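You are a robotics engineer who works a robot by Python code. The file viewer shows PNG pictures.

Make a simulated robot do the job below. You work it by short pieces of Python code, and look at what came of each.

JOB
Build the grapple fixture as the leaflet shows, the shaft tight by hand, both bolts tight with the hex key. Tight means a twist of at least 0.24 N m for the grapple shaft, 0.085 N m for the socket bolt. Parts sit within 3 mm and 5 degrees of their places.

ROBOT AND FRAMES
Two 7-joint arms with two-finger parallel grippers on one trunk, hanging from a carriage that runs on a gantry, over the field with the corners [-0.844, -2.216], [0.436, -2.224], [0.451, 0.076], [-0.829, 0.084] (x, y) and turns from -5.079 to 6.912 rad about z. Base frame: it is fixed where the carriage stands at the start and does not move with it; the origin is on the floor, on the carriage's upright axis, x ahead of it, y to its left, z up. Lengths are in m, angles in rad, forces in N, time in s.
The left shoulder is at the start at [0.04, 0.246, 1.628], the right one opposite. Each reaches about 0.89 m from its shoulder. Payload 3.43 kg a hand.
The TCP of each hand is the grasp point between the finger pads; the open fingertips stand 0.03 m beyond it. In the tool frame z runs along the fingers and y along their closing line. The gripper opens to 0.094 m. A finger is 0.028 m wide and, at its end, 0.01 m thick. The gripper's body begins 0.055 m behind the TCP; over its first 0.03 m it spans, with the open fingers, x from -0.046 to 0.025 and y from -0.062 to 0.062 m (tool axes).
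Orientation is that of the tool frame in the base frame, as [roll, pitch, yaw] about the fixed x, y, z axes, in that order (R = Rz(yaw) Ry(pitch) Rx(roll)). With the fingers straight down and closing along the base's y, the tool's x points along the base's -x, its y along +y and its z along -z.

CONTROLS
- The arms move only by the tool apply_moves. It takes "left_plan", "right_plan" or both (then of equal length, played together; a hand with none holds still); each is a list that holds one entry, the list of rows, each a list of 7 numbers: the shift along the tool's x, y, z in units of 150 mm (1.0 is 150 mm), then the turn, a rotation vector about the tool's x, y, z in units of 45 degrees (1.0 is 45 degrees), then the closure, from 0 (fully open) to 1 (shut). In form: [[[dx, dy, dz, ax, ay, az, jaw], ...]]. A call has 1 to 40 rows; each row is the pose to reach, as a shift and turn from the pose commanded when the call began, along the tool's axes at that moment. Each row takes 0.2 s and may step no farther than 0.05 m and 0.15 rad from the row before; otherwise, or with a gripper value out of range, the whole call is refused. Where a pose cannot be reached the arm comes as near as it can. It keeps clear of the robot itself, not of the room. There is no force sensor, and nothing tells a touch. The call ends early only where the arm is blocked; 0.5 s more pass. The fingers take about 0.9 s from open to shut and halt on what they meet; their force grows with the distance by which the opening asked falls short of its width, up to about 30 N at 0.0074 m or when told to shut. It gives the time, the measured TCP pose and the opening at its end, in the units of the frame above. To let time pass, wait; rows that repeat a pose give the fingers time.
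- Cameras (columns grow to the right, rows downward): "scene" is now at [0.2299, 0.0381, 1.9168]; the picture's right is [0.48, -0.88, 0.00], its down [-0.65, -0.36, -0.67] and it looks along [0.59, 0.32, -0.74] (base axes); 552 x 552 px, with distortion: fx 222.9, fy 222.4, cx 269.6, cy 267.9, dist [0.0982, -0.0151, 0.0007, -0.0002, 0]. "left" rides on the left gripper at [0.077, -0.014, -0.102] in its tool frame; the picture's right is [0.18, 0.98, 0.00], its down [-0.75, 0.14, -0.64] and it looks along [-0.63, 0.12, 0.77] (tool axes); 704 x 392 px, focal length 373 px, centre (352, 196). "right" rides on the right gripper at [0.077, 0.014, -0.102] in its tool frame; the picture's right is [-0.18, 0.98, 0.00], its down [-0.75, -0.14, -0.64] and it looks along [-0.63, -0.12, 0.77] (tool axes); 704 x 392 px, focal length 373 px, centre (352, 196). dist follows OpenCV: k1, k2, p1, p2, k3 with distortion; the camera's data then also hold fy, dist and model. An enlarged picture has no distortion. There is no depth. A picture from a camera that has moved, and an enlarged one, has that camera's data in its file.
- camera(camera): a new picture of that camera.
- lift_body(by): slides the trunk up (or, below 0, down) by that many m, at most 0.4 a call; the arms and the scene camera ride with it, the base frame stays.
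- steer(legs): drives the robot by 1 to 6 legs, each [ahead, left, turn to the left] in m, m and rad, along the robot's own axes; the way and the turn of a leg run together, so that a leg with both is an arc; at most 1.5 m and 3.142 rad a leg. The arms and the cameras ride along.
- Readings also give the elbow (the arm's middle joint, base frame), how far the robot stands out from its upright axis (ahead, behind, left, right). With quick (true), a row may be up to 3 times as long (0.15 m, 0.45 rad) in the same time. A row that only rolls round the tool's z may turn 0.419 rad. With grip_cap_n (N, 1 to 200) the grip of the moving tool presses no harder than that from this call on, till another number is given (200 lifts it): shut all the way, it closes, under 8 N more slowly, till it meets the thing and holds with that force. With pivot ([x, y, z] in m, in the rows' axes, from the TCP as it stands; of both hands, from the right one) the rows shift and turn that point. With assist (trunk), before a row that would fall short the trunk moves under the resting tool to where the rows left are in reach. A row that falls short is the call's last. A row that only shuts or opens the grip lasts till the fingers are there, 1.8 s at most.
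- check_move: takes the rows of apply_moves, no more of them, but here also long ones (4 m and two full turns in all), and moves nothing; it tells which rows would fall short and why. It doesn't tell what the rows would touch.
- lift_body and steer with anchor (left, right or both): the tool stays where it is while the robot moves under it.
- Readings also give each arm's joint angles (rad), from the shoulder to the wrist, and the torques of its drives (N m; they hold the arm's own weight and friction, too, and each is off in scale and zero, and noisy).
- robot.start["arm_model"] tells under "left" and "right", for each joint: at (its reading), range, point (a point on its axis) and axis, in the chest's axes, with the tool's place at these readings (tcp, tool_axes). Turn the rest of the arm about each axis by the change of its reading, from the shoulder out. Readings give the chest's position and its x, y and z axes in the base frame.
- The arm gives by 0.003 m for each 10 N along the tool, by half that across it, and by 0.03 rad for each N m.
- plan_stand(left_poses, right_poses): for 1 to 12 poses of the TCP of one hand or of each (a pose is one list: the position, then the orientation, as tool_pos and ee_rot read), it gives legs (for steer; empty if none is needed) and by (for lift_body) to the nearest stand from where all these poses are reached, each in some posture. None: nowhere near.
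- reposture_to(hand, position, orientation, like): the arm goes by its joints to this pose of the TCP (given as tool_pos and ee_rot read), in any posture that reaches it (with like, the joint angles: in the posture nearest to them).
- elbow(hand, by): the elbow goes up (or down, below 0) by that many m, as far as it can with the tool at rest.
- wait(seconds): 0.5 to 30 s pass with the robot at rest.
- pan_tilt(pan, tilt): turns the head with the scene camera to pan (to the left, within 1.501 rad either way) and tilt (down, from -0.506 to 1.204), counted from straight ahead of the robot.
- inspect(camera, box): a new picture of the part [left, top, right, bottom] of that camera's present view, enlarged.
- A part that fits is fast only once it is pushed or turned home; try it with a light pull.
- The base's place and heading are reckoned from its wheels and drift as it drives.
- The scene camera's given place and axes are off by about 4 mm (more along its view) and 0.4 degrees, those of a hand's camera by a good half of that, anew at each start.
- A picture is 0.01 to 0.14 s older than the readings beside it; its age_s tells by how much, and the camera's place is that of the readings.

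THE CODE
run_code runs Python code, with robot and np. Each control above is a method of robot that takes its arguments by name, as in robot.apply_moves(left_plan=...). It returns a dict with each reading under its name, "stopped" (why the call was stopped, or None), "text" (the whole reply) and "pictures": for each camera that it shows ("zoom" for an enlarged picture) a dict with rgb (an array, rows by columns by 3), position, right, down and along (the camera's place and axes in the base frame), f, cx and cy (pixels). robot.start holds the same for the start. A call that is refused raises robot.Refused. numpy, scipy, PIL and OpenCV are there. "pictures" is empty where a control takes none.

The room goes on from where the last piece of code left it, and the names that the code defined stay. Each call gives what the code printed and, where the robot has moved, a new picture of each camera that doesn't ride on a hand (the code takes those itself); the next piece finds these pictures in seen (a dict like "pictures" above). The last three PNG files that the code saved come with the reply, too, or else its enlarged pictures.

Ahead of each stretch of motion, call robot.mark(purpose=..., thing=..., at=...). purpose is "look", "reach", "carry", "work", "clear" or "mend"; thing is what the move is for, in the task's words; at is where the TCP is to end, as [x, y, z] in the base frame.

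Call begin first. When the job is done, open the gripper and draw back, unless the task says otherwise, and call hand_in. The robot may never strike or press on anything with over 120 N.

Request:
begin()

```text
The code runs in /workdir/runs/start0.
time_s: 0.0
left_tool_pos: [0.2616, 0.1852, 1.194]
left_ee_rot: [-3.141, 0.0, 3.141]
left_finger_gap: 0.094
left_joint angles: [-0.452, 0.124, -0.244, 2.328, 0.005, -1.861, 0.267]
left_joint torques: [2.08, -0.17, 0.4, 8.98, -0.05, -0.1, 0.01]
left_elbow: [-0.079, 0.2794, 1.3131]
right_tool_pos: [0.4605, -0.0477, 1.149]
right_ee_rot: [-3.14, 0.0, -3.14]
right_finger_gap: 0.094
right_joint angles: [0.211, -0.073, -0.492, 1.529, 0.199, -1.754, 0.298]
right_joint torques: [12.57, -8.37, -0.48, 9.07, 0.0, -0.07, -0.08]
right_elbow: [0.1399, -0.2056, 1.3043]
trunk travel left (down, up): [-0.781, 0.0]
robot x, y, heading: [-0.0, -0.0013, -0.001]
stands out: [0.509, 0.153, 0.342, 0.308]
chest position: [-0.0004, 0.0003, 1.6286]
chest axes: [[1.0, 0.0, 0.0], [0.0, 1.0, 0.0], [0.0, 0.0, 1.0]]
head pan, tilt: [0.497, 0.84]
at 0 s; pictures: scene
```

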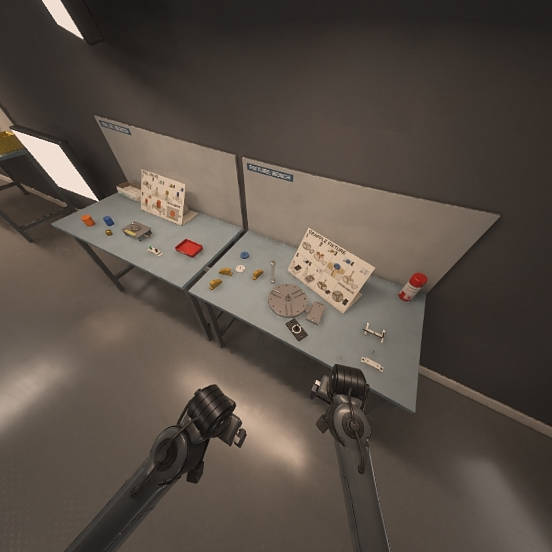

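```python
print(robot.start.keys())
p=robot.start['pictures']['scene']
print({k:v for k,v in p.items() if k!='rgb'})
print(robot.start['arm_model'])
r=robot.inspect(camera='scene',box=[282,220,382,320])
r2=robot.inspect(camera='scene',box=[195,235,315,355])
r3=robot.inspect(camera='scene',box=[280,265,400,385])
print({k:v for k,v in r['pictures']['zoom'].items() if k!='rgb'}, r['pictures']['zoom']['rgb'].shape)
```

```text
dict_keys(['stopped', 'text', 'time_s', 'left_tool_pos', 'left_ee_rot', 'left_finger_gap', 'left_joint angles', 'left_joint torques', 'left_elbow', 'right_tool_pos', 'right_ee_rot', 'right_finger_gap', 'right_joint angles', 'right_joint torques', 'right_elbow', 'trunk travel left (down, up)', 'robot x, y, heading', 'stands out', 'chest position', 'chest axes', 'head pan, tilt', 'pictures', 'arm_model'])
{'position': array([0.2299, 0.0381, 1.9168]), 'right': array([ 0.4778, -0.8785,  0.    ]), 'down': array([-0.6536, -0.3554, -0.6682]), 'along': array([ 0.587 ,  0.3192, -0.744 ]), 'f': 222.9, 'cx': 269.6, 'cy': 267.9, 'fy': 222.4, 'dist': array([ 0.0982, -0.0151,  0.0007, -0.0002,  0.    ]), 'model': 'radial', 'age_s': 0.02}
{'left': {'at': [-0.45221, 0.12305, -0.24382, 2.32844, 0.00593, -1.86087, 0.26686], 'range': [[-1.15192, 2.96706], [-0.40143, 2.56563], [-2.56563, 2.56563], [0.03491, 2.51327], [-1.46608, 1.46608], [-2.00713, 2.00713], [-3.00197, 3.00197]], 'point': [[0.04, 0.1732, 0.0], [0.04, 0.2462, 0.0], [-0.0041, 0.2587, -0.0907], [-0.08, 0.2803, -0.3165], [0.1898, 0.2048, -0.2655], [0.262, 0.185, -0.2432], [0.262, 0.185, -0.2982]], 'axis': [[0.0, -1.0, 0.0], [0.8995, 0.0, -0.4369], [0.4336, -0.1228, 0.8927], [-0.2692, -0.9631, -0.0017], [-0.2759, 0.0754, 0.9582], [-0.2638, -0.9646, 0.0], [0.0, 0.0, 1.0]], 'slides': [False, False, False, False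, False, False, False], 'tcp': [0.262, 0.185, -0.4332], 'tool_axes': [[-1.0, 0.0, 0.0], [0.0, 1.0, 0.0], [0.0, 0.0, -1.0]]}, 'right': {'at': [0.21188, -0.0733, -0.49201, 1.52943, 0.19967, -1.75388, 0.29932], 'range': [[-1.15192, 2.96706], [-0.40143, 2.56563], [-2.56563, 2.56563], [0.03491, 2.51327], [-1.46608, 1.46608], [-2.00713, 2.00713], [-3.00197, 3.00197]], 'point': [[0.04, -0.1732, 0.0], [0.04, -0.2462, 0.0], [0.0613, -0.2387, -0.0991], [0.1378, -0.2066, -0.3235], [0.3873, -0.0709, -0.3036], [0.4607, -0.0482, -0.2894], [0.4607, -0.0482, -0.3444]], 'axis': [[0.0, -1.0, 0.0], [-0.9776, 0.0, -0.2103], [0.2097, 0.0733, -0.975], [0.4754, -0.879, 0.0362], [0.1742, 0.0538, -0.9832], [0.2948, -0.9555, 0.0], [0.0002, 0.0001, -1.0]], 'slides': [False, False, False, False, False, False, False], 'tcp': [0.4608, -0.0482, -0.4794], 'tool_axes': [[-1.0, 0.0, -0.0002], [0.0, 1.0, 0.0001], [0.0002, 0.0001, -1.0]]}}
{'position': array([0.2299, 0.0381, 1.9168]), 'right': array([ 0.4778, -0.8785,  0.    ]), 'down': array([-0.6536, -0.3554, -0.6682]), 'along': array([ 0.587 ,  0.3192, -0.744 ]), 'f': 1233.3, 'cx': -62.3, 'cy': 264.5, 'age_s': 0.02} (552, 552, 3)
at 0 s; pictures: 002_zoom.png, 003_zoom.png, 004_zoom.png
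```

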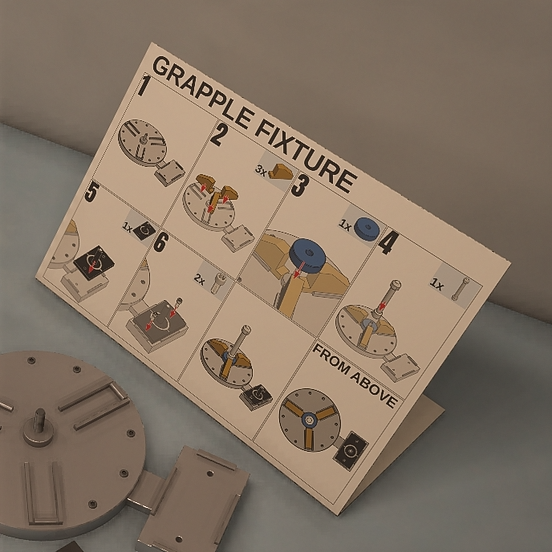

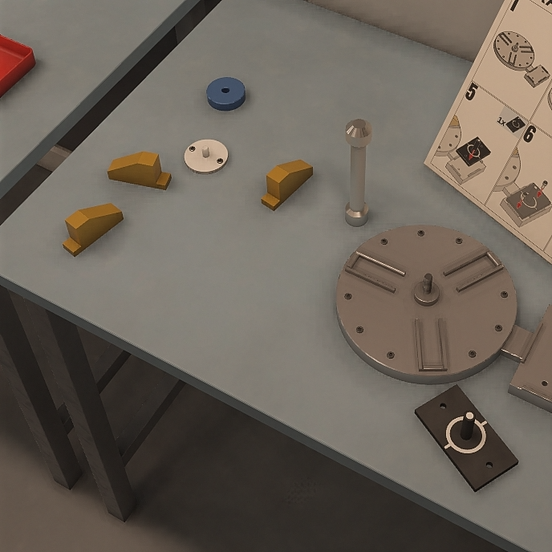

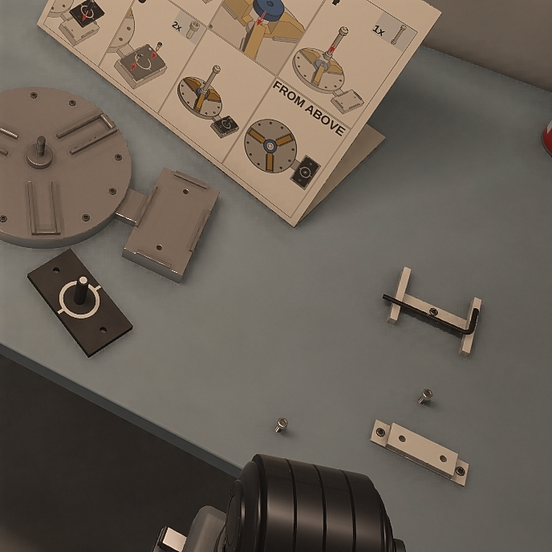

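```python
from PIL import Image
import cv2
def zoom(box,cam='scene'):
    return robot.inspect(camera=cam,box=[int(b) for b in box])['pictures']['zoom']
def save(name,img,s=1):
    im=Image.fromarray(np.asarray(img).astype(np.uint8))
    if s!=1: im=im.resize((int(im.width*s),int(im.height*s)),Image.LANCZOS)
    im.save(name)
z=zoom([286,226,378,318]); save('a.png',z['rgb'],2.4)
z=zoom([200,240,292,332]); save('b.png',z['rgb'],2)
z=zoom([320,300,412,392]); save('c.png',z['rgb'],2)
```

```text
at 0 s; pictures: a.png, b.png, c.png
```

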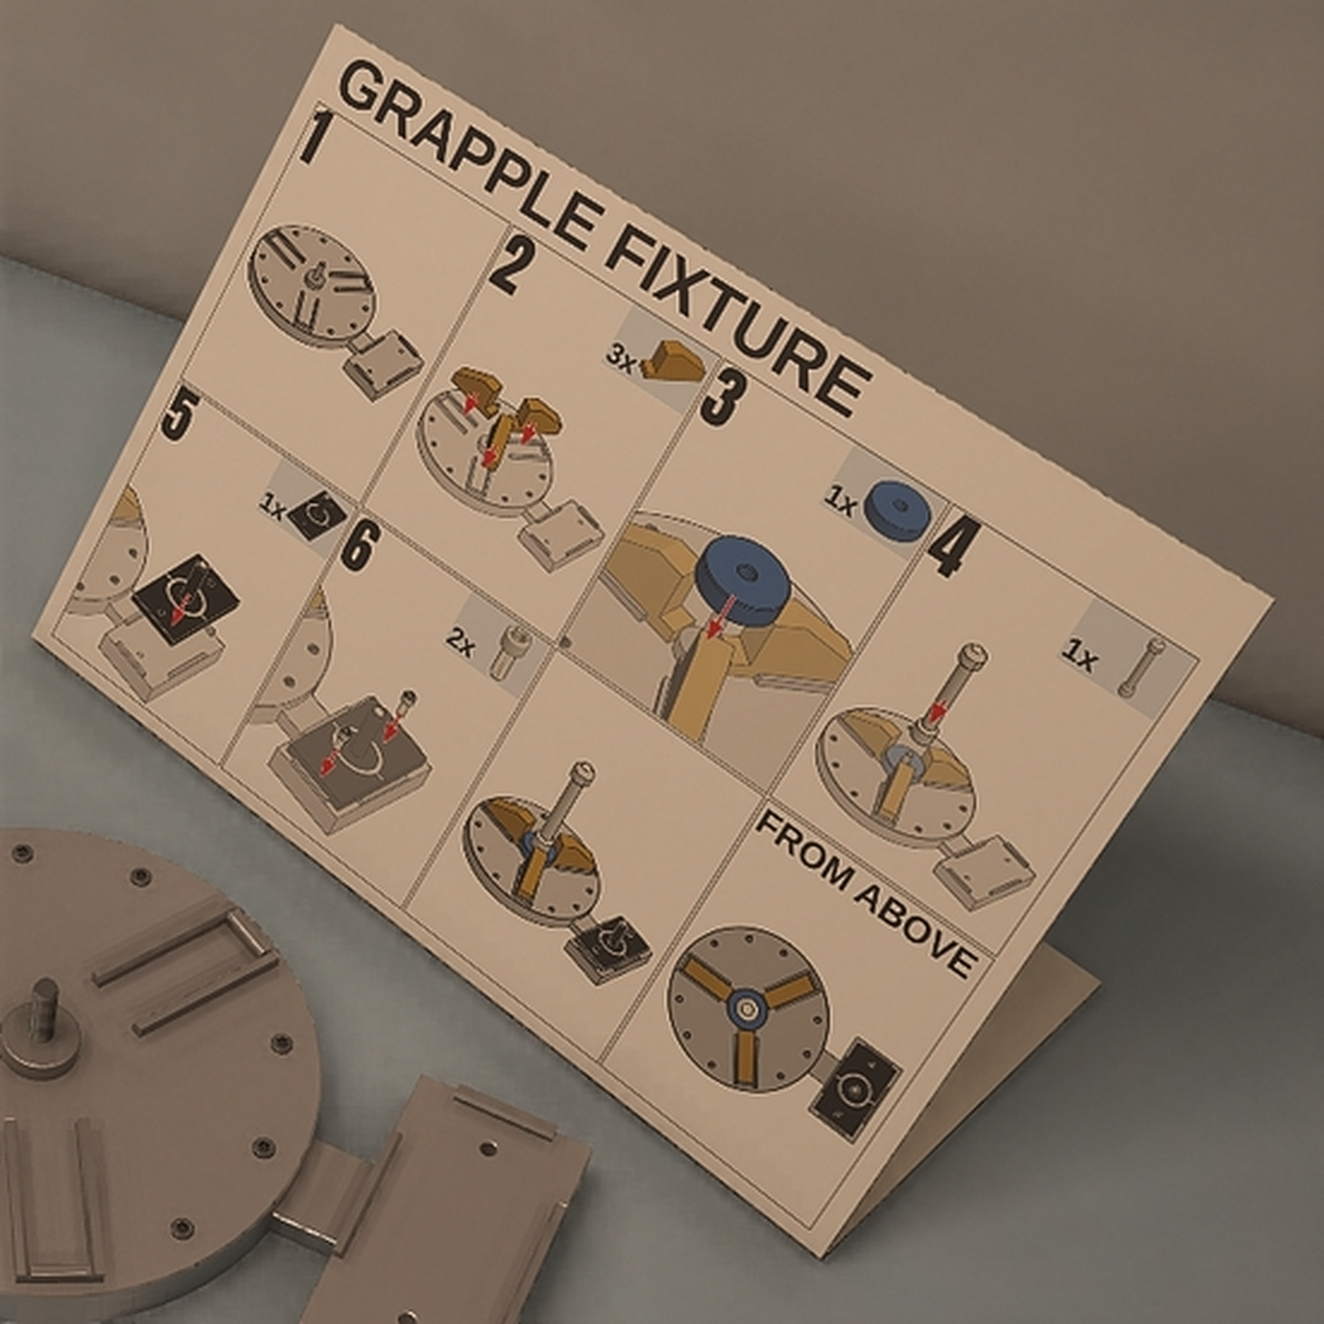

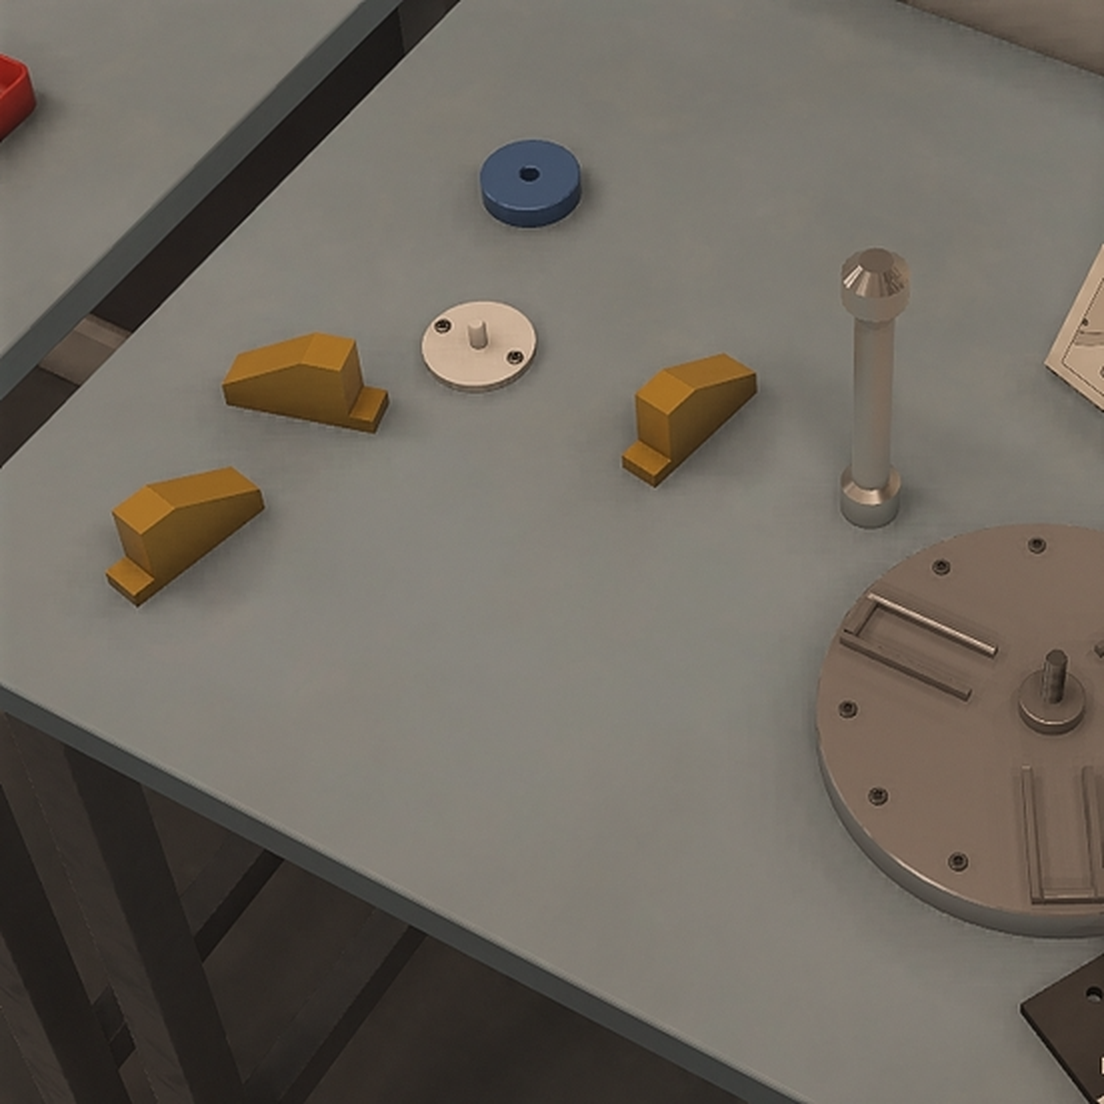

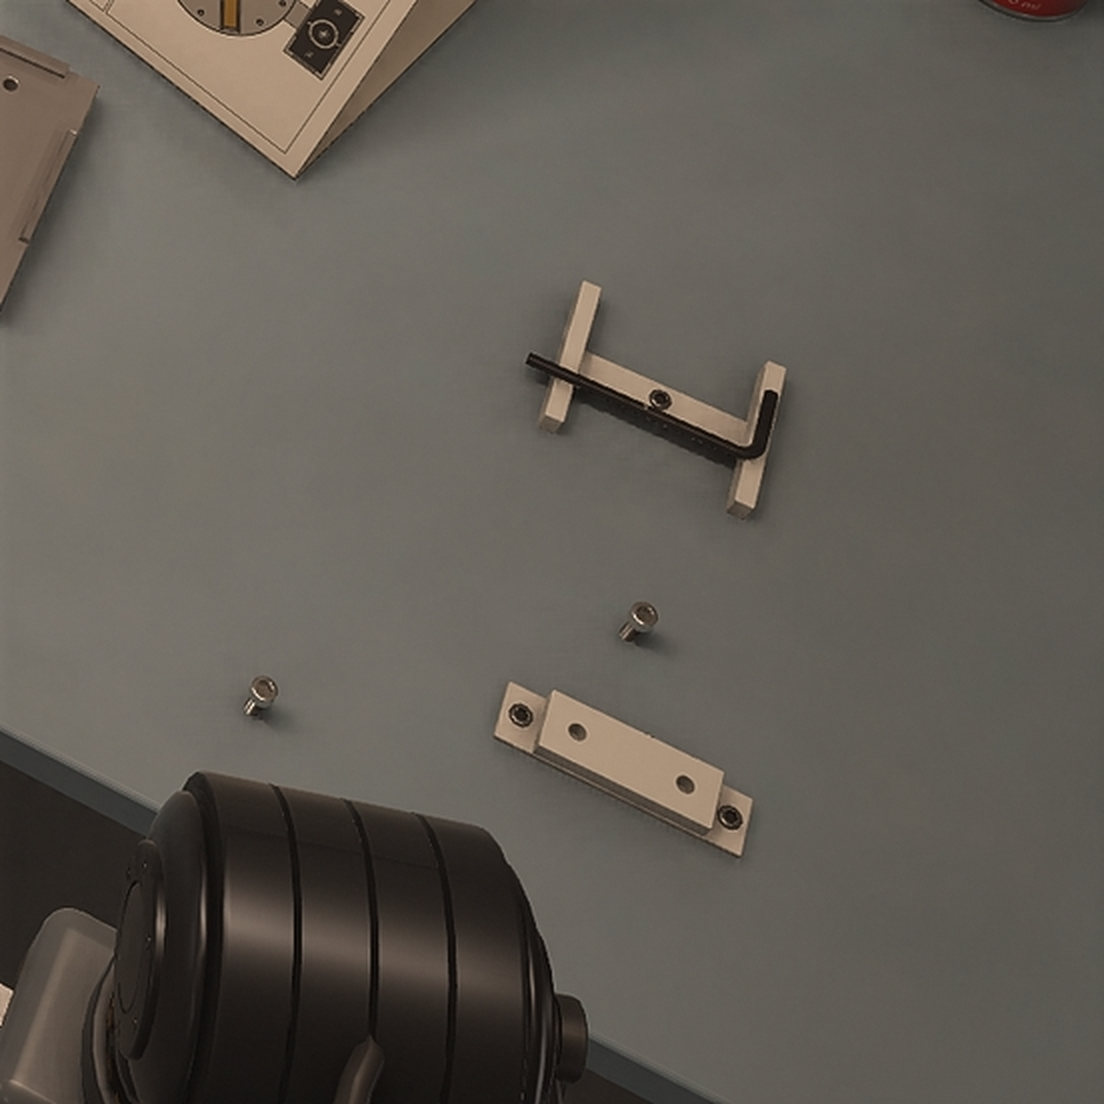

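```python
def cam(c): return robot.camera(camera=c)['pictures'][c]
L0=cam('left'); R0=cam('right'); S0=cam('scene')
save('a.png',L0['rgb'],1.5); save('b.png',R0['rgb'],1.5); save('c.png',S0['rgb'],2.2)
for p in (L0,R0): print({k:v for k,v in p.items() if k!='rgb'})
```

```text
{'position': array([0.1851, 0.1706, 1.298 ]), 'right': array([-1.836e-01,  9.830e-01, -7.000e-04]), 'down': array([0.7536, 0.1412, 0.6419]), 'along': array([ 0.6311,  0.1174, -0.7667]), 'f': 372.7, 'cx': 352.0, 'cy': 196.0, 'age_s': 0.035}
{'position': array([ 0.3835, -0.0327,  1.2487]), 'right': array([ 1.846e-01,  9.828e-01, -3.000e-04]), 'down': array([ 0.7532, -0.1413,  0.6424]), 'along': array([ 0.6314, -0.1188, -0.7663]), 'f': 372.7, 'cx': 352.0, 'cy': 196.0, 'age_s': 0.028}
at 0 s; pictures: a.png, b.png, c.png
```

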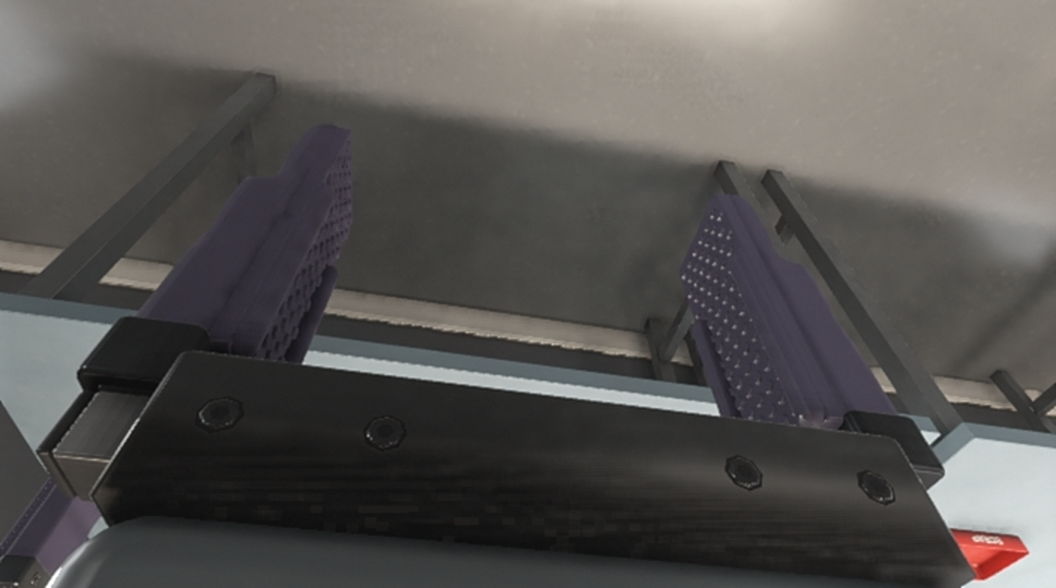

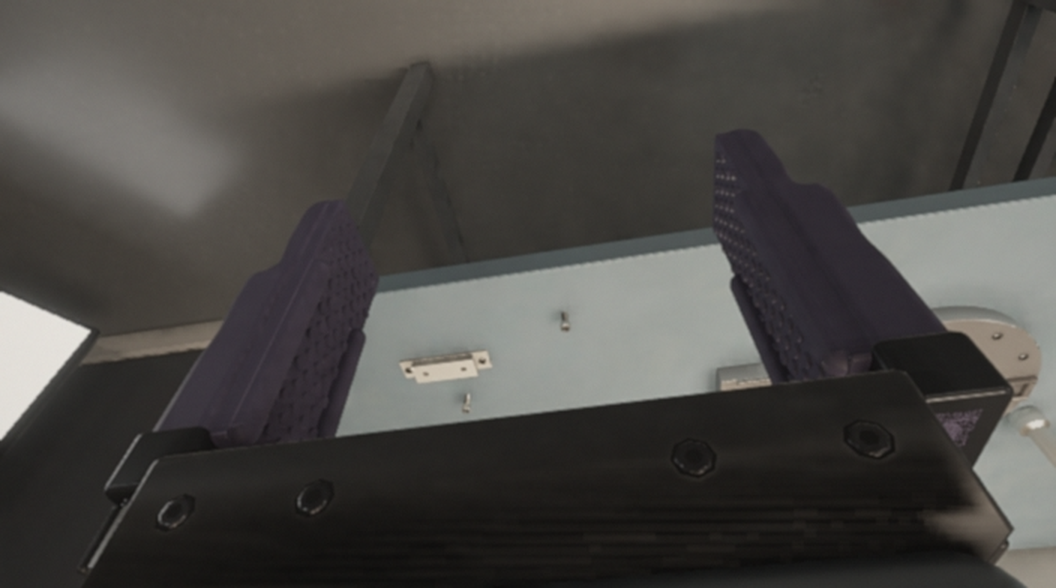

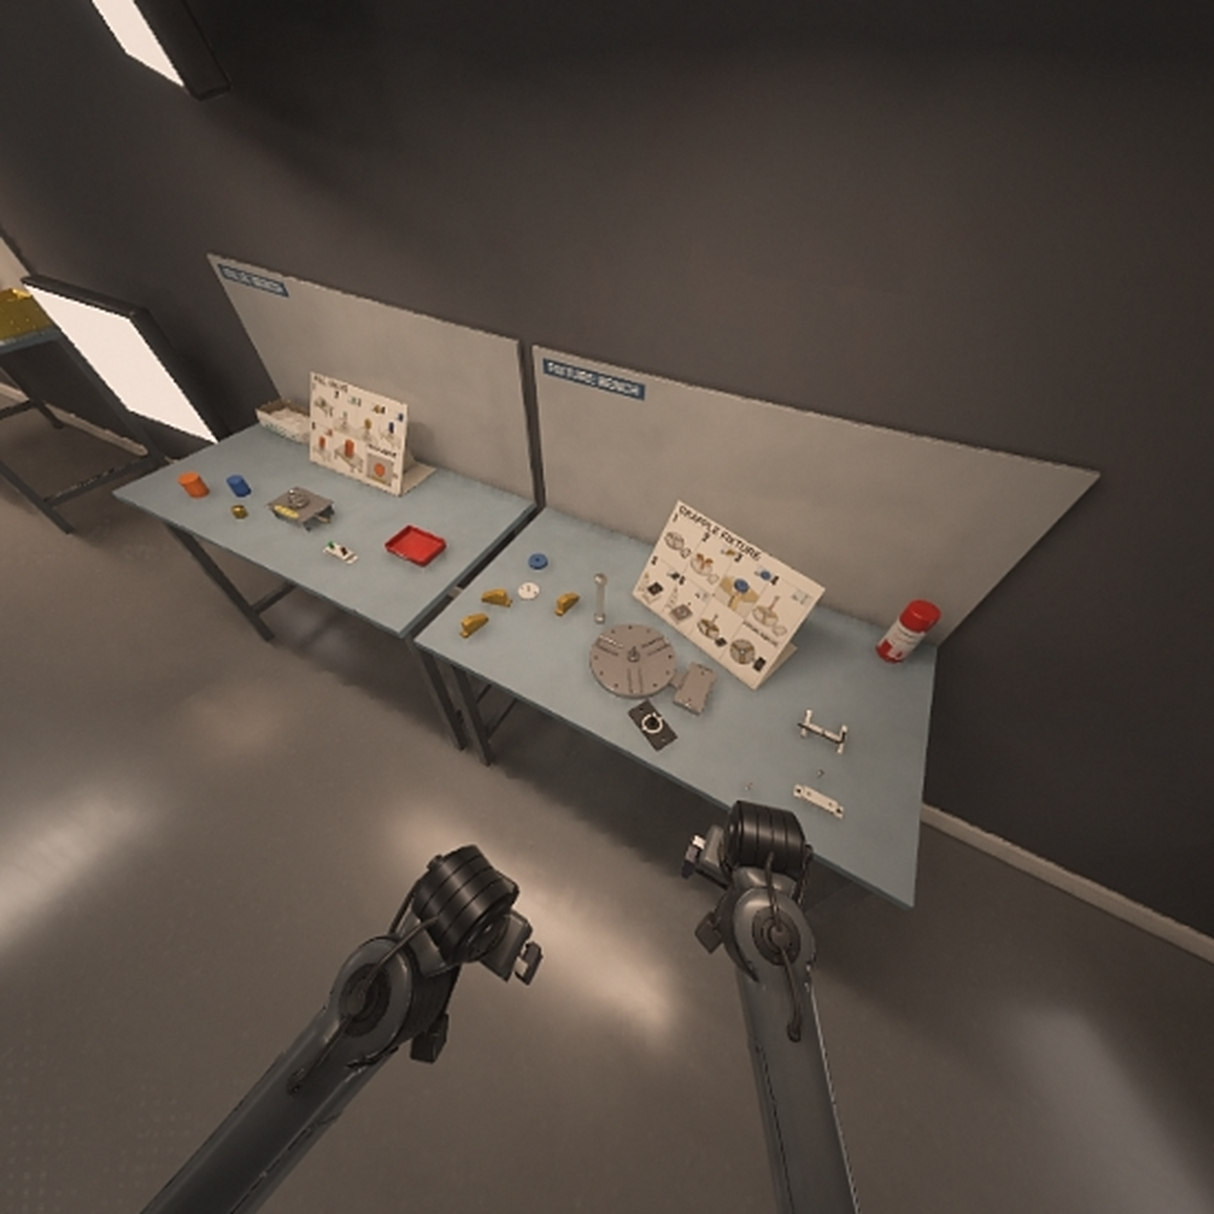

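```python
def ray(p,u,v):
    if 'dist' in p and p.get('dist') is not None:
        K=np.array([[p['f'],0,p['cx']],[0,p['fy'],p['cy']],[0,0,1]])
        x,y=cv2.undistortPoints(np.array([[[u,v]]],float),K,np.array(p['dist']))[0,0]
    else:
        x,y=(u-p['cx'])/p['f'],(v-p['cy'])/p['f']
    d=x*p['right']+y*p['down']+p['along']
    return p['position'],d/np.linalg.norm(d)
def onz(p,u,v,z):
    o,d=ray(p,u,v); return o+d*(z-o[2])/d[2]
def proj(p,X):
    X=np.atleast_2d(X)-p['position']
    x=X@p['right']/(X@p['along']); y=X@p['down']/(X@p['along'])
    if 'dist' in p:
        k1,k2,p1,p2,k3=p['dist']; r2=x*x+y*y; s=1+k1*r2+k2*r2*r2
        x,y=x*s+2*p1*x*y+p2*(r2+2*x*x), y*s+p1*(r2+2*y*y)+2*p2*x*y
        return np.c_[x*p['f']+p['cx'],y*p['fy']+p['cy']]
    return np.c_[x*p['f']+p['cx'],y*p['f']+p['cy']]
def tri(rays):
    A=np.zeros((3,3));b=np.zeros(3)
    for o,d in rays:
        M=np.eye(3)-np.outer(d,d);A+=M;b+=M@o
    X=np.linalg.solve(A,b)
    return X,[np.linalg.norm(np.cross(X-o,d)) for o,d in rays]
ZC=z
zr=zoom([255,190,395,290],'right'); save('a.png',zr['rgb'],1.5); print(zr['rgb'].shape,zr['f'],zr['cx'],zr['cy'])
```

```text
(392, 704, 3) 1461.0 457.8 23.5
at 0 s; pictures: a.png
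```

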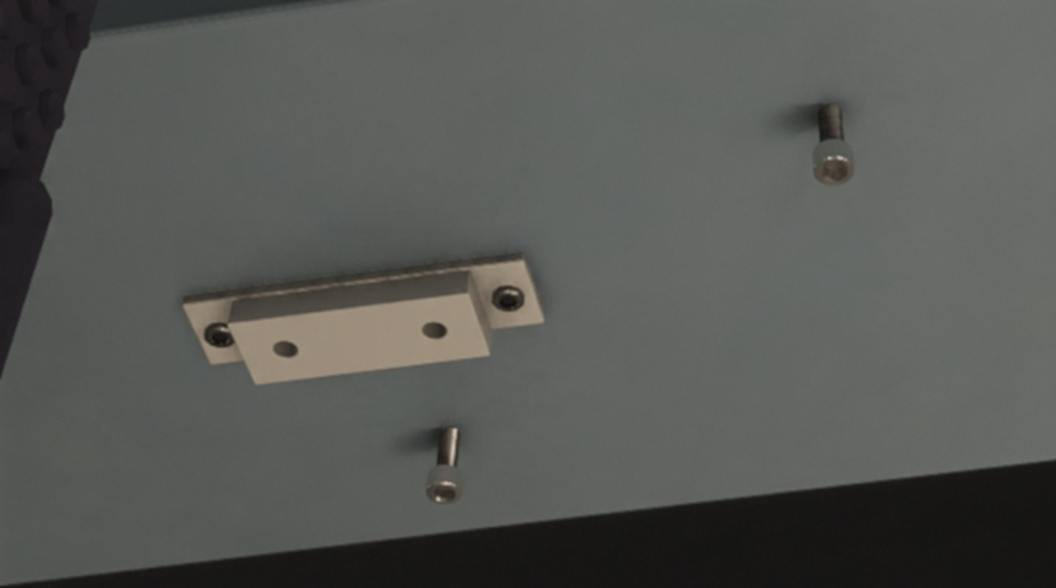

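```python
for n,a,b in [('hole1',(577,732),(434,330)),('hole2',(685,784),(286,349)),('bolt1',(263,688),(834,170)),('bolt2',(644,614),(444,492)),('corner',(494,738),(523,257)),('corner2',(742,856),(183,300))]:
    X,e=tri([ray(ZC,a[0]/2,a[1]/2),ray(zr,b[0]/1.5,b[1]/1.5)]); print(n,X.round(4),np.round(e,4))
```

```text
hole1 [ 0.7648 -0.1662  0.8846] [0.001 0.001]
hole2 [ 0.7649 -0.2046  0.8843] [0.0004 0.0004]
bolt1 [ 0.7223 -0.0603  0.8916] [0.0025 0.0025]
bolt2 [ 0.8184 -0.1772  0.8908] [0.001 0.001]
corner [ 0.7521 -0.1413  0.8763] [0.0011 0.0011]
corner2 [ 0.755  -0.2304  0.8725] [0. 0.]
at 0 s; pictures: none, as the robot has not moved
```

```python
ZB=zoom([200,240,292,332])
H=0.87
for n,uv,dz in [('rampA',(185,540),0.01),('rampB',(305,385),0.01),('rampC',(690,420),0.01),('hub',(530,175),0.012),('shaft',(870,505),0),('shafttop',(875,262),0.13),('stud',(1052,700),0.025),('pegdisc',(478,345),0.003)]:
    print(n,onz(ZB,uv[0]/2,uv[1]/2,H+dz).round(3))
for n,uv,dz in [('edgeL',(415,637),0),('edgeR',(913,905),0),('backR',(937,645),0),('backL',(545,510),0),('plate',(652,724),0.005),('seat',(694,688),0.02),('leafL',(631,594),0),('leafR',(755,688),0),('key',(822,733),0.02),('can',(892,655),0),('leafTL',(679,501),0.2),('leafTR',(825,588),0.2)]:
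    print(n,onz(S0,uv[0]/2.2,uv[1]/2.2,H+dz).round(3))
```

```text
rampA [0.781 0.695 0.88 ]
rampB [0.89  0.703 0.88 ]
rampC [0.964 0.519 0.88 ]
hub [1.071 0.684 0.882]
shaft [0.966 0.417 0.87 ]
shafttop [1.004 0.436 1.   ]
stud [0.888 0.282 0.895]
pegdisc [0.96  0.645 0.873]
edgeL [0.687 0.815 0.87 ]
edgeR [ 0.671 -0.358  0.87 ]
backR [ 1.303 -0.36   0.87 ]
backL [1.293 0.8   0.87 ]
plate [0.754 0.171 0.875]
seat [0.878 0.119 0.89 ]
leafL [1.092 0.384 0.87 ]
leafR [ 0.961 -0.007  0.87 ]
key [ 0.908 -0.161  0.89 ]
can [ 1.218 -0.271  0.87 ]
leafTL [1.299 0.35  1.07 ]
leafTR [ 1.155 -0.061  1.07 ]
at 0 s; pictures: 012_zoom.png
```

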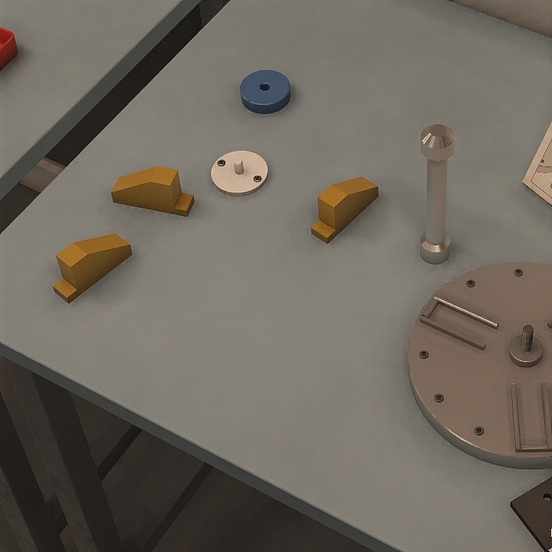

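```python
from scipy.spatial.transform import Rotation as Rot, Slerp
from scipy.optimize import least_squares
AM=robot.start['arm_model']
def rv(v): return Rot.from_rotvec(v).as_matrix()
def Rz(a): return rv([0,0,a])
def fk(h,q,allp=False):
    m=AM[h]; R=np.eye(3); t=np.zeros(3); pts=[]
    for i in range(7):
        a=np.array(m['axis'][i]); a=a/np.linalg.norm(a); p=np.array(m['point'][i])
        pts.append(R@p+t)
        Ri=rv(a*(q[i]-m['at'][i])); t=R@(p-Ri@p)+t; R=R@Ri
    P=R@np.array(m['tcp'])+t; RR=R@np.array(m['tool_axes']).T
    return (P,RR,pts) if allp else (P,RR)
def down(yaw): # tool x points along direction (yaw+pi); yaw=0 is the start orientation
    return Rz(yaw)@np.diag([-1.,1,-1])
def ik(h,P,R,stand,q0=None):
    x,y,th,zc=stand
    Pc=Rz(-th)@(np.array(P)-[x,y,zc]); Rc=Rz(-th)@R
    rg=np.array(AM[h]['range']); mid=rg.mean(1); hw=(rg[:,1]-rg[:,0])/2
    if q0 is None: q0=np.array([0.5,0.4,0,1.3,0,-1.5,0])
    def f(q):
        p,r=fk(h,q)
        return np.r_[(p-Pc)*100,Rot.from_matrix(r@Rc.T).as_rotvec()*20,0.3*((q-mid)/hw)**3]
    s=least_squares(f,np.clip(q0,rg[:,0]+.02,rg[:,1]-.02),bounds=(rg[:,0]+.01,rg[:,1]-.01))
    p,r,pts=fk(h,s.x,True)
    return s.x,np.linalg.norm(p-Pc),pts[3][2]+zc
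T={'rA':('left',[0.781,0.695,0.91]),'rB':('left',[0.89,0.703,0.91]),'hub':('left',[1.071,0.684,0.905]),'shaft':('left',[0.966,0.417,1.03]),'studhi':('left',[0.888,0.282,1.08]),'stud':('left',[0.888,0.282,0.93]),'Lseat':('left',[0.878,0.119,1.02]),'plate':('right',[0.754,0.171,0.91]),'seat':('right',[0.91,0.119,0.93]),'b1':('right',[0.722,-0.06,0.92]),'key':('right',[0.908,-0.161,0.92])}
for st in [(0.44,0.07,0,1.35),(0.44,0.07,-0.25,1.35),(0.44,0.07,-0.25,1.42),(0.44,0.07,-0.45,1.35)]:
    print(st)
    for n,(h,P) in T.items():
        q,e,ez=ik(h,P,down(0),st); print('  ',n,q.round(2),round(e,4),round(ez,2))
print(robot.plan_stand(left_poses=[[1.071,0.684,0.905,np.pi,0,np.pi],[0.888,0.282,0.95,np.pi,0,np.pi],[0.781,0.695,0.91,np.pi,0,np.pi]])['text'])
```

```text
(0.44, 0.07, 0, 1.35)
   rA [ 0.17  0.24  0.84  1.55  0.11 -1.84 -0.97] 0.0 1.03
   rB [ 0.42  0.37  0.61  1.17  0.29 -1.72 -0.98] 0.0 1.08
   hub [ 1.05  0.49  0.27  0.18  0.   -1.2  -0.56] 0.0221 1.23
   shaft [ 0.38  0.08  0.19  1.72  0.   -2.   -0.2 ] 0.015 1.05
   studhi [ 0.11 -0.01 -0.08  2.17  0.   -2.    0.08] 0.0332 1.02
   stud [ 0.12  0.11 -0.23  1.85  0.35 -1.96 -0.1 ] 0.0 1.02
   Lseat [ 0.19 -0.09 -0.45  1.93  0.   -2.    0.46] 0.017 1.03
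   plate [ 0.18 -0.09 -1.02  1.7   0.33 -1.88  0.7 ] 0.0 1.02
   seat [ 0.4  -0.19 -0.71  1.4   0.44 -1.86  0.29] 0.0 1.06
   b1 [-0.2   0.32 -0.63  2.24  0.4  -1.92  0.31] 0.0 1.02
   key [ 0.16  0.1  -0.18  1.76  0.36 -1.92 -0.17] 0.0 1.02
(0.44, 0.07, -0.25, 1.35)
   rA [ 0.05  0.23  1.24  1.62  0.09 -1.86 -1.08] 0.0 1.03
   rB [ 0.21  0.4   1.04  1.32  0.07 -1.77 -0.91] 0.0 1.06
   hub [ 0.88  0.75  0.52  0.23  0.   -1.31 -0.63] 0.0009 1.22
   shaft [ 0.18  0.1   0.51  1.95  0.   -2.   -0.27] 0.0196 1.02
   studhi [-0.08 -0.02  0.2   2.38  0.   -2.    0.05] 0.0348 1.01
   stud [-0.09  0.15  0.03  2.04  0.39 -1.98 -0.12] 0.0 1.01
   Lseat [ 0.02 -0.   -0.24  2.15  0.   -2.    0.49] 0.0194 1.01
   plate [ 0.19 -0.24 -1.13  1.54  0.28 -1.84  0.62] 0.0 1.04
   seat [ 0.44 -0.39 -0.76  1.18  0.19 -1.75  0.4 ] 0.0025 1.08
   b1 [-0.04  0.19 -0.76  2.09  0.3  -1.94  0.24] 0.0 1.01
   key [ 0.34 -0.02 -0.43  1.52  0.42 -1.87 -0.25] 0.0 1.04
(0.44, 0.07, -0.25, 1.42)
   rA [ 0.05  0.21  1.19  1.45  0.31 -1.67 -1.26] 0.0 1.1
   rB [ 0.28  0.41  0.97  1.07  0.62 -1.56 -1.4 ] 0.0 1.14
   hub [ 0.79  0.71  0.57  0.18  0.   -1.12 -0.63] 0.0177 1.27
   shaft [ 0.18  0.11  0.51  1.8   0.01 -2.   -0.28] 0.0012 1.09
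   studhi [-0.09 -0.02  0.2   2.24  0.   -2.    0.05] 0.0173 1.08
   stud [-0.12  0.11  0.    1.88  0.54 -1.79 -0.27] 0.0 1.08
   Lseat [ 0.03 -0.   -0.24  1.98  0.01 -2.    0.48] 0.0018 1.08
   plate [ 0.14 -0.24 -1.05  1.37  0.05 -1.65  0.77] 0.0 1.1
   seat [ 0.52 -0.39 -0.64  0.89 -0.6  -1.52  1.08] 0.0002 1.17
   b1 [-0.09  0.18 -0.76  1.92  0.39 -1.74  0.14] 0.0 1.08
   key [ 0.3  -0.07 -0.35  1.36  0.34 -1.67 -0.23] 0.0 1.11
(0.44, 0.07, -0.45, 1.35)
   rA [-0.03  0.24  1.53  1.62  0.14 -1.86 -1.22] 0.0 1.03
   rB [ 0.06  0.42  1.34  1.36  0.15 -1.79 -1.06] 0.0 1.05
   hub [ 0.43  0.83  0.96  0.55 -0.38 -1.45 -0.35] 0.0 1.17
   shaft [ 0.07  0.07  0.8   2.08  0.   -2.   -0.36] 0.0212 1.02
   studhi [-0.2  -0.1   0.46  2.5   0.01 -2.   -0.03] 0.037 1.01
   stud [-0.26  0.13  0.25  2.16  0.49 -1.98 -0.21] 0.0 1.02
   Lseat [-0.14  0.01 -0.04  2.31  0.   -2.    0.48] 0.0197 1.01
   plate [ 0.18 -0.34 -1.2   1.42  0.19 -1.8   0.59] 0.0 1.05
   seat [ 0.38 -0.39 -0.93  1.24 -0.06 -1.63  0.59] 0.0283 1.07
   b1 [ 0.06  0.09 -0.88  1.96  0.29 -1.94  0.16] 0.0 1.01
   key [ 0.45 -0.18 -0.55  1.3   0.43 -1.8  -0.3 ] 0.0 1.06
legs: None
by: None
at 0 s; pictures: scene
```

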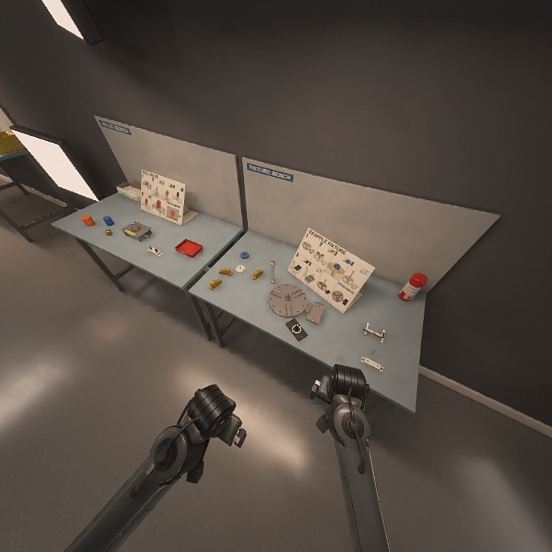

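```python
th=-0.35
M=np.array([[np.sin(th),np.cos(th)-1],[1-np.cos(th),np.sin(th)]])/th
a,l=np.linalg.solve(M,[0.44,0.068]); print(a,l)
robot.mark(purpose='reach',thing='ramp',at=[0.78,0.69,0.91])
r=robot.steer(legs=[[float(a),float(l),th]]); print(r['text'])
r=robot.pan_tilt(pan=0.75,tilt=1.15); ST=r
```

```text
0.4235991360178034 0.1443044119300242
time_s: 2.9
left_tool_pos: [0.7482, 0.1519, 1.1961]
left_ee_rot: [3.14, 0.001, 2.789]
left_finger_gap: 0.094
left_joint angles: [-0.452, 0.122, -0.244, 2.328, 0.005, -1.861, 0.267]
left_joint torques: [1.76, 0.33, 0.18, 9.09, -0.06, -0.02, 0.0]
left_elbow: [0.4587, 0.358, 1.3104]
right_tool_pos: [0.8544, -0.1347, 1.1486]
right_ee_rot: [-3.141, -0.002, 2.791]
right_finger_gap: 0.094
right_joint angles: [0.211, -0.073, -0.492, 1.529, 0.199, -1.754, 0.298]
right_joint torques: [12.64, -7.67, -0.67, 9.21, 0.01, -0.04, -0.06]
right_elbow: [0.4968, -0.1749, 1.3064]
trunk travel left (down, up): [-0.781, 0.0]
robot x, y, heading: [0.4401, 0.066, -0.352]
stands out: [0.509, 0.153, 0.342, 0.308]
chest position: [0.4377, 0.0687, 1.6267]
chest axes: [[0.9393, -0.3431, 0.0001], [0.3431, 0.9393, 0.0], [-0.0001, 0.0, 1.0]]
head pan, tilt: [0.497, 0.84]
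at 4 s; pictures: scene
```

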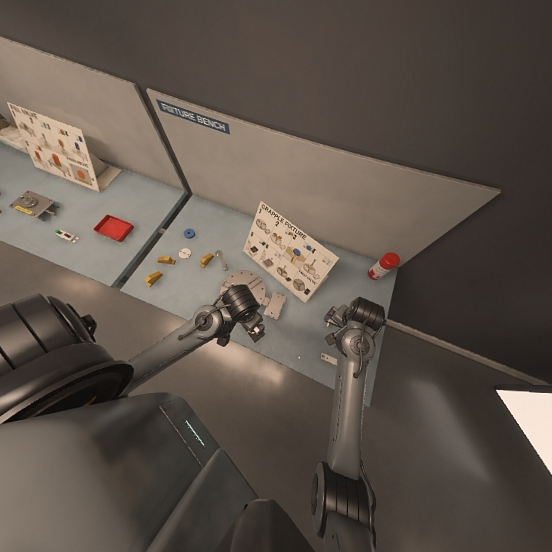

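```python
L1=cam('left'); R1=cam('right'); S1=cam('scene')
save('a.png',L1['rgb'],1.6); save('b.png',R1['rgb'],1.6); save('c.png',S1['rgb'],2.2)
for p in (L1,R1,S1): print({k:v for k,v in p.items() if k!='rgb'})
print(ST['text'])
```

```text
{'position': array([0.6717, 0.1642, 1.2978]), 'right': array([0.1652, 0.9863, 0.0017]), 'down': array([ 0.7558, -0.1276,  0.6423]), 'along': array([ 0.6336, -0.1049, -0.7665]), 'f': 372.7, 'cx': 352.0, 'cy': 196.0, 'age_s': 0.051}
{'position': array([ 0.7875, -0.0946,  1.2502]), 'right': array([0.5103, 0.86  , 0.0018]), 'down': array([ 0.6582, -0.3918,  0.6428]), 'along': array([ 0.5535, -0.3268, -0.7661]), 'f': 372.7, 'cx': 352.0, 'cy': 196.0, 'age_s': 0.044}
{'position': array([0.6436, 0.0371, 1.8948]), 'right': array([ 0.3892, -0.9212,  0.    ]), 'down': array([-0.8412, -0.3553, -0.4077]), 'along': array([ 0.3755,  0.1586, -0.9131]), 'f': 222.9, 'cx': 269.6, 'cy': 267.9, 'fy': 222.4, 'dist': array([ 0.0982, -0.0151,  0.0007, -0.0002,  0.    ]), 'model': 'radial', 'age_s': 0.036}
time_s: 4.1
left_tool_pos: [0.7486, 0.1519, 1.1961]
left_ee_rot: [3.14, 0.001, 2.789]
left_finger_gap: 0.094
left_joint angles: [-0.452, 0.124, -0.244, 2.328, 0.005, -1.861, 0.267]
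left_joint torques: [2.11, -0.27, 0.4, 8.91, -0.02, -0.06, -0.02]
left_elbow: [0.4587, 0.358, 1.3104]
right_tool_pos: [0.8547, -0.1349, 1.1486]
right_ee_rot: [-3.141, -0.002, 2.791]
right_finger_gap: 0.094
right_joint angles: [0.211, -0.073, -0.492, 1.529, 0.199, -1.754, 0.298]
right_joint torques: [12.55, -8.47, -0.72, 9.04, -0.01, -0.08, -0.1]
right_elbow: [0.4968, -0.1749, 1.3064]
trunk travel left (down, up): [-0.781, 0.0]
robot x, y, heading: [0.4405, 0.0661, -0.352]
stands out: [0.509, 0.153, 0.342, 0.308]
chest position: [0.438, 0.0687, 1.6267]
chest axes: [[0.9392, -0.3433, 0.0], [0.3433, 0.9392, 0.0], [0.0, 0.0, 1.0]]
head pan, tilt: [0.75, 1.15]
at 4 s; pictures: a.png, b.png, c.png
```

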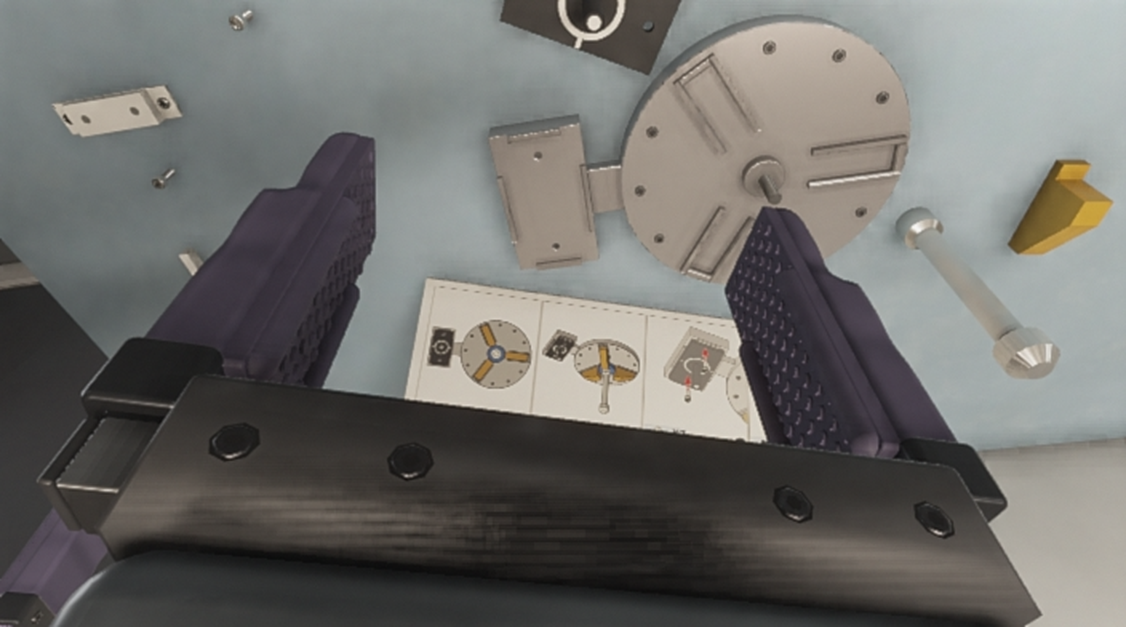

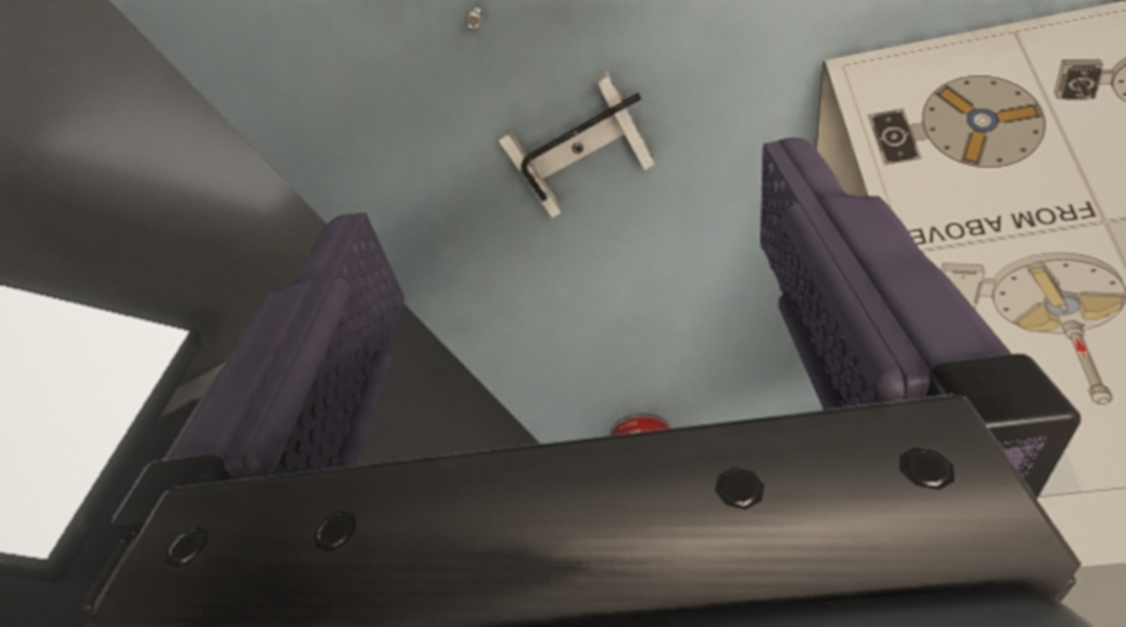

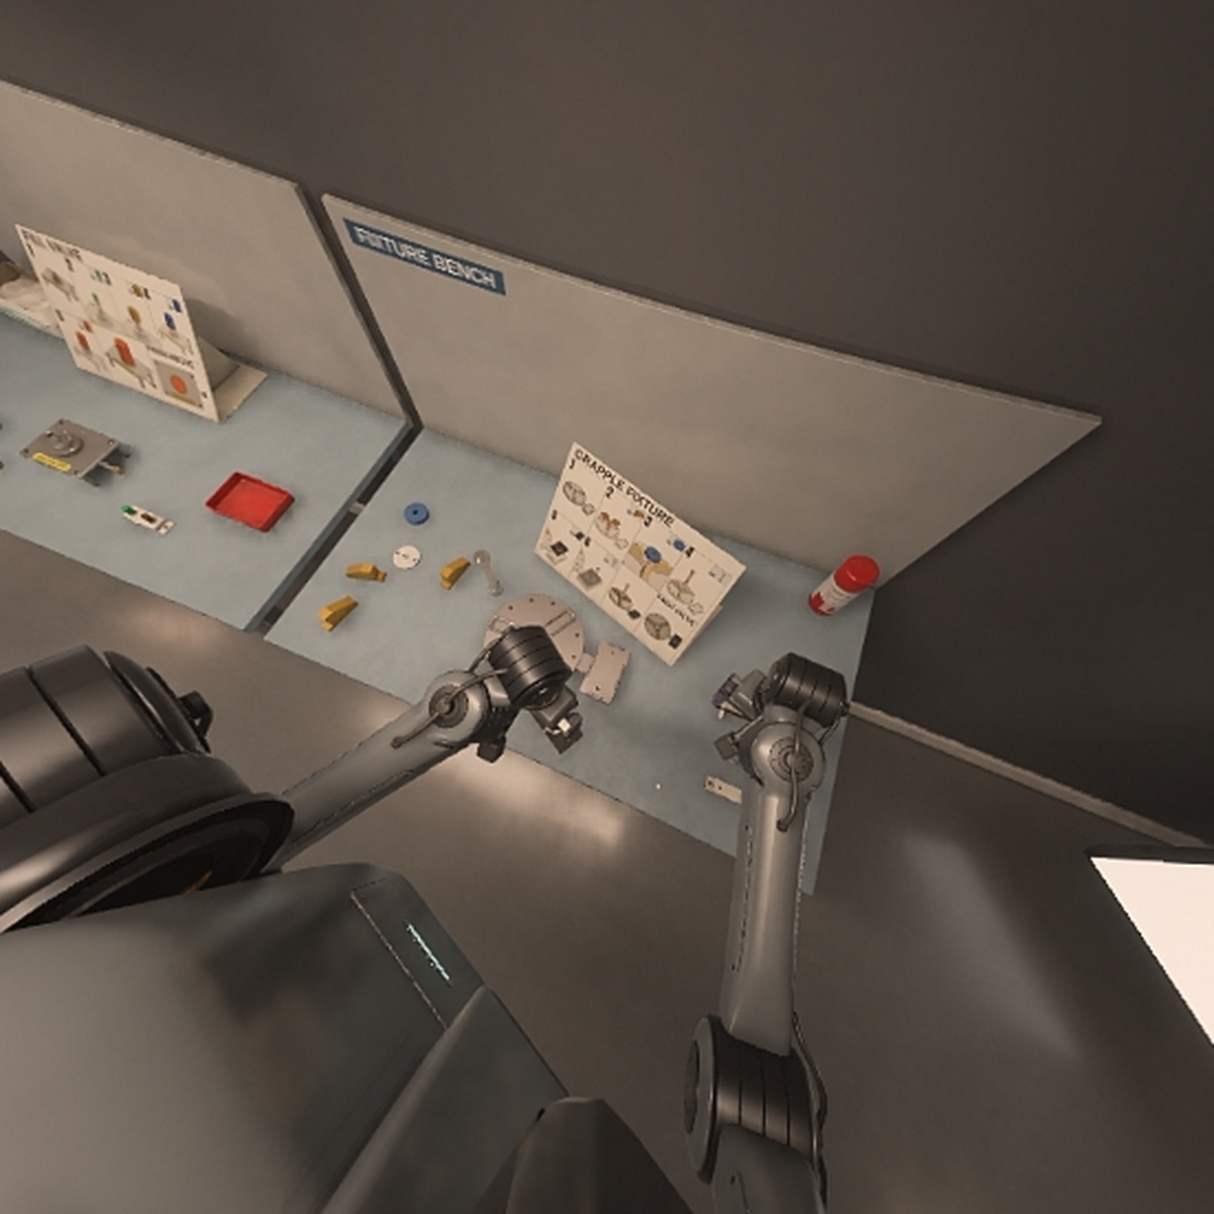

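```python
L1a=zoom([380,5,600,185],'left'); L1b=zoom([290,60,410,175],'left'); R1a=zoom([300,40,420,140],'right')
L1c=zoom([550,90,704,245],'left'); L1d=zoom([420,70,540,140],'left')
save('a.png',L1a['rgb'],2); save('b.png',L1b['rgb'],2); save('c.png',R1a['rgb'],2)
print(L1a['f'],L1b['f'],R1a['f'])
```

```text
811.7 1270.4 1461.0
at 4 s; pictures: a.png, b.png, c.png
```

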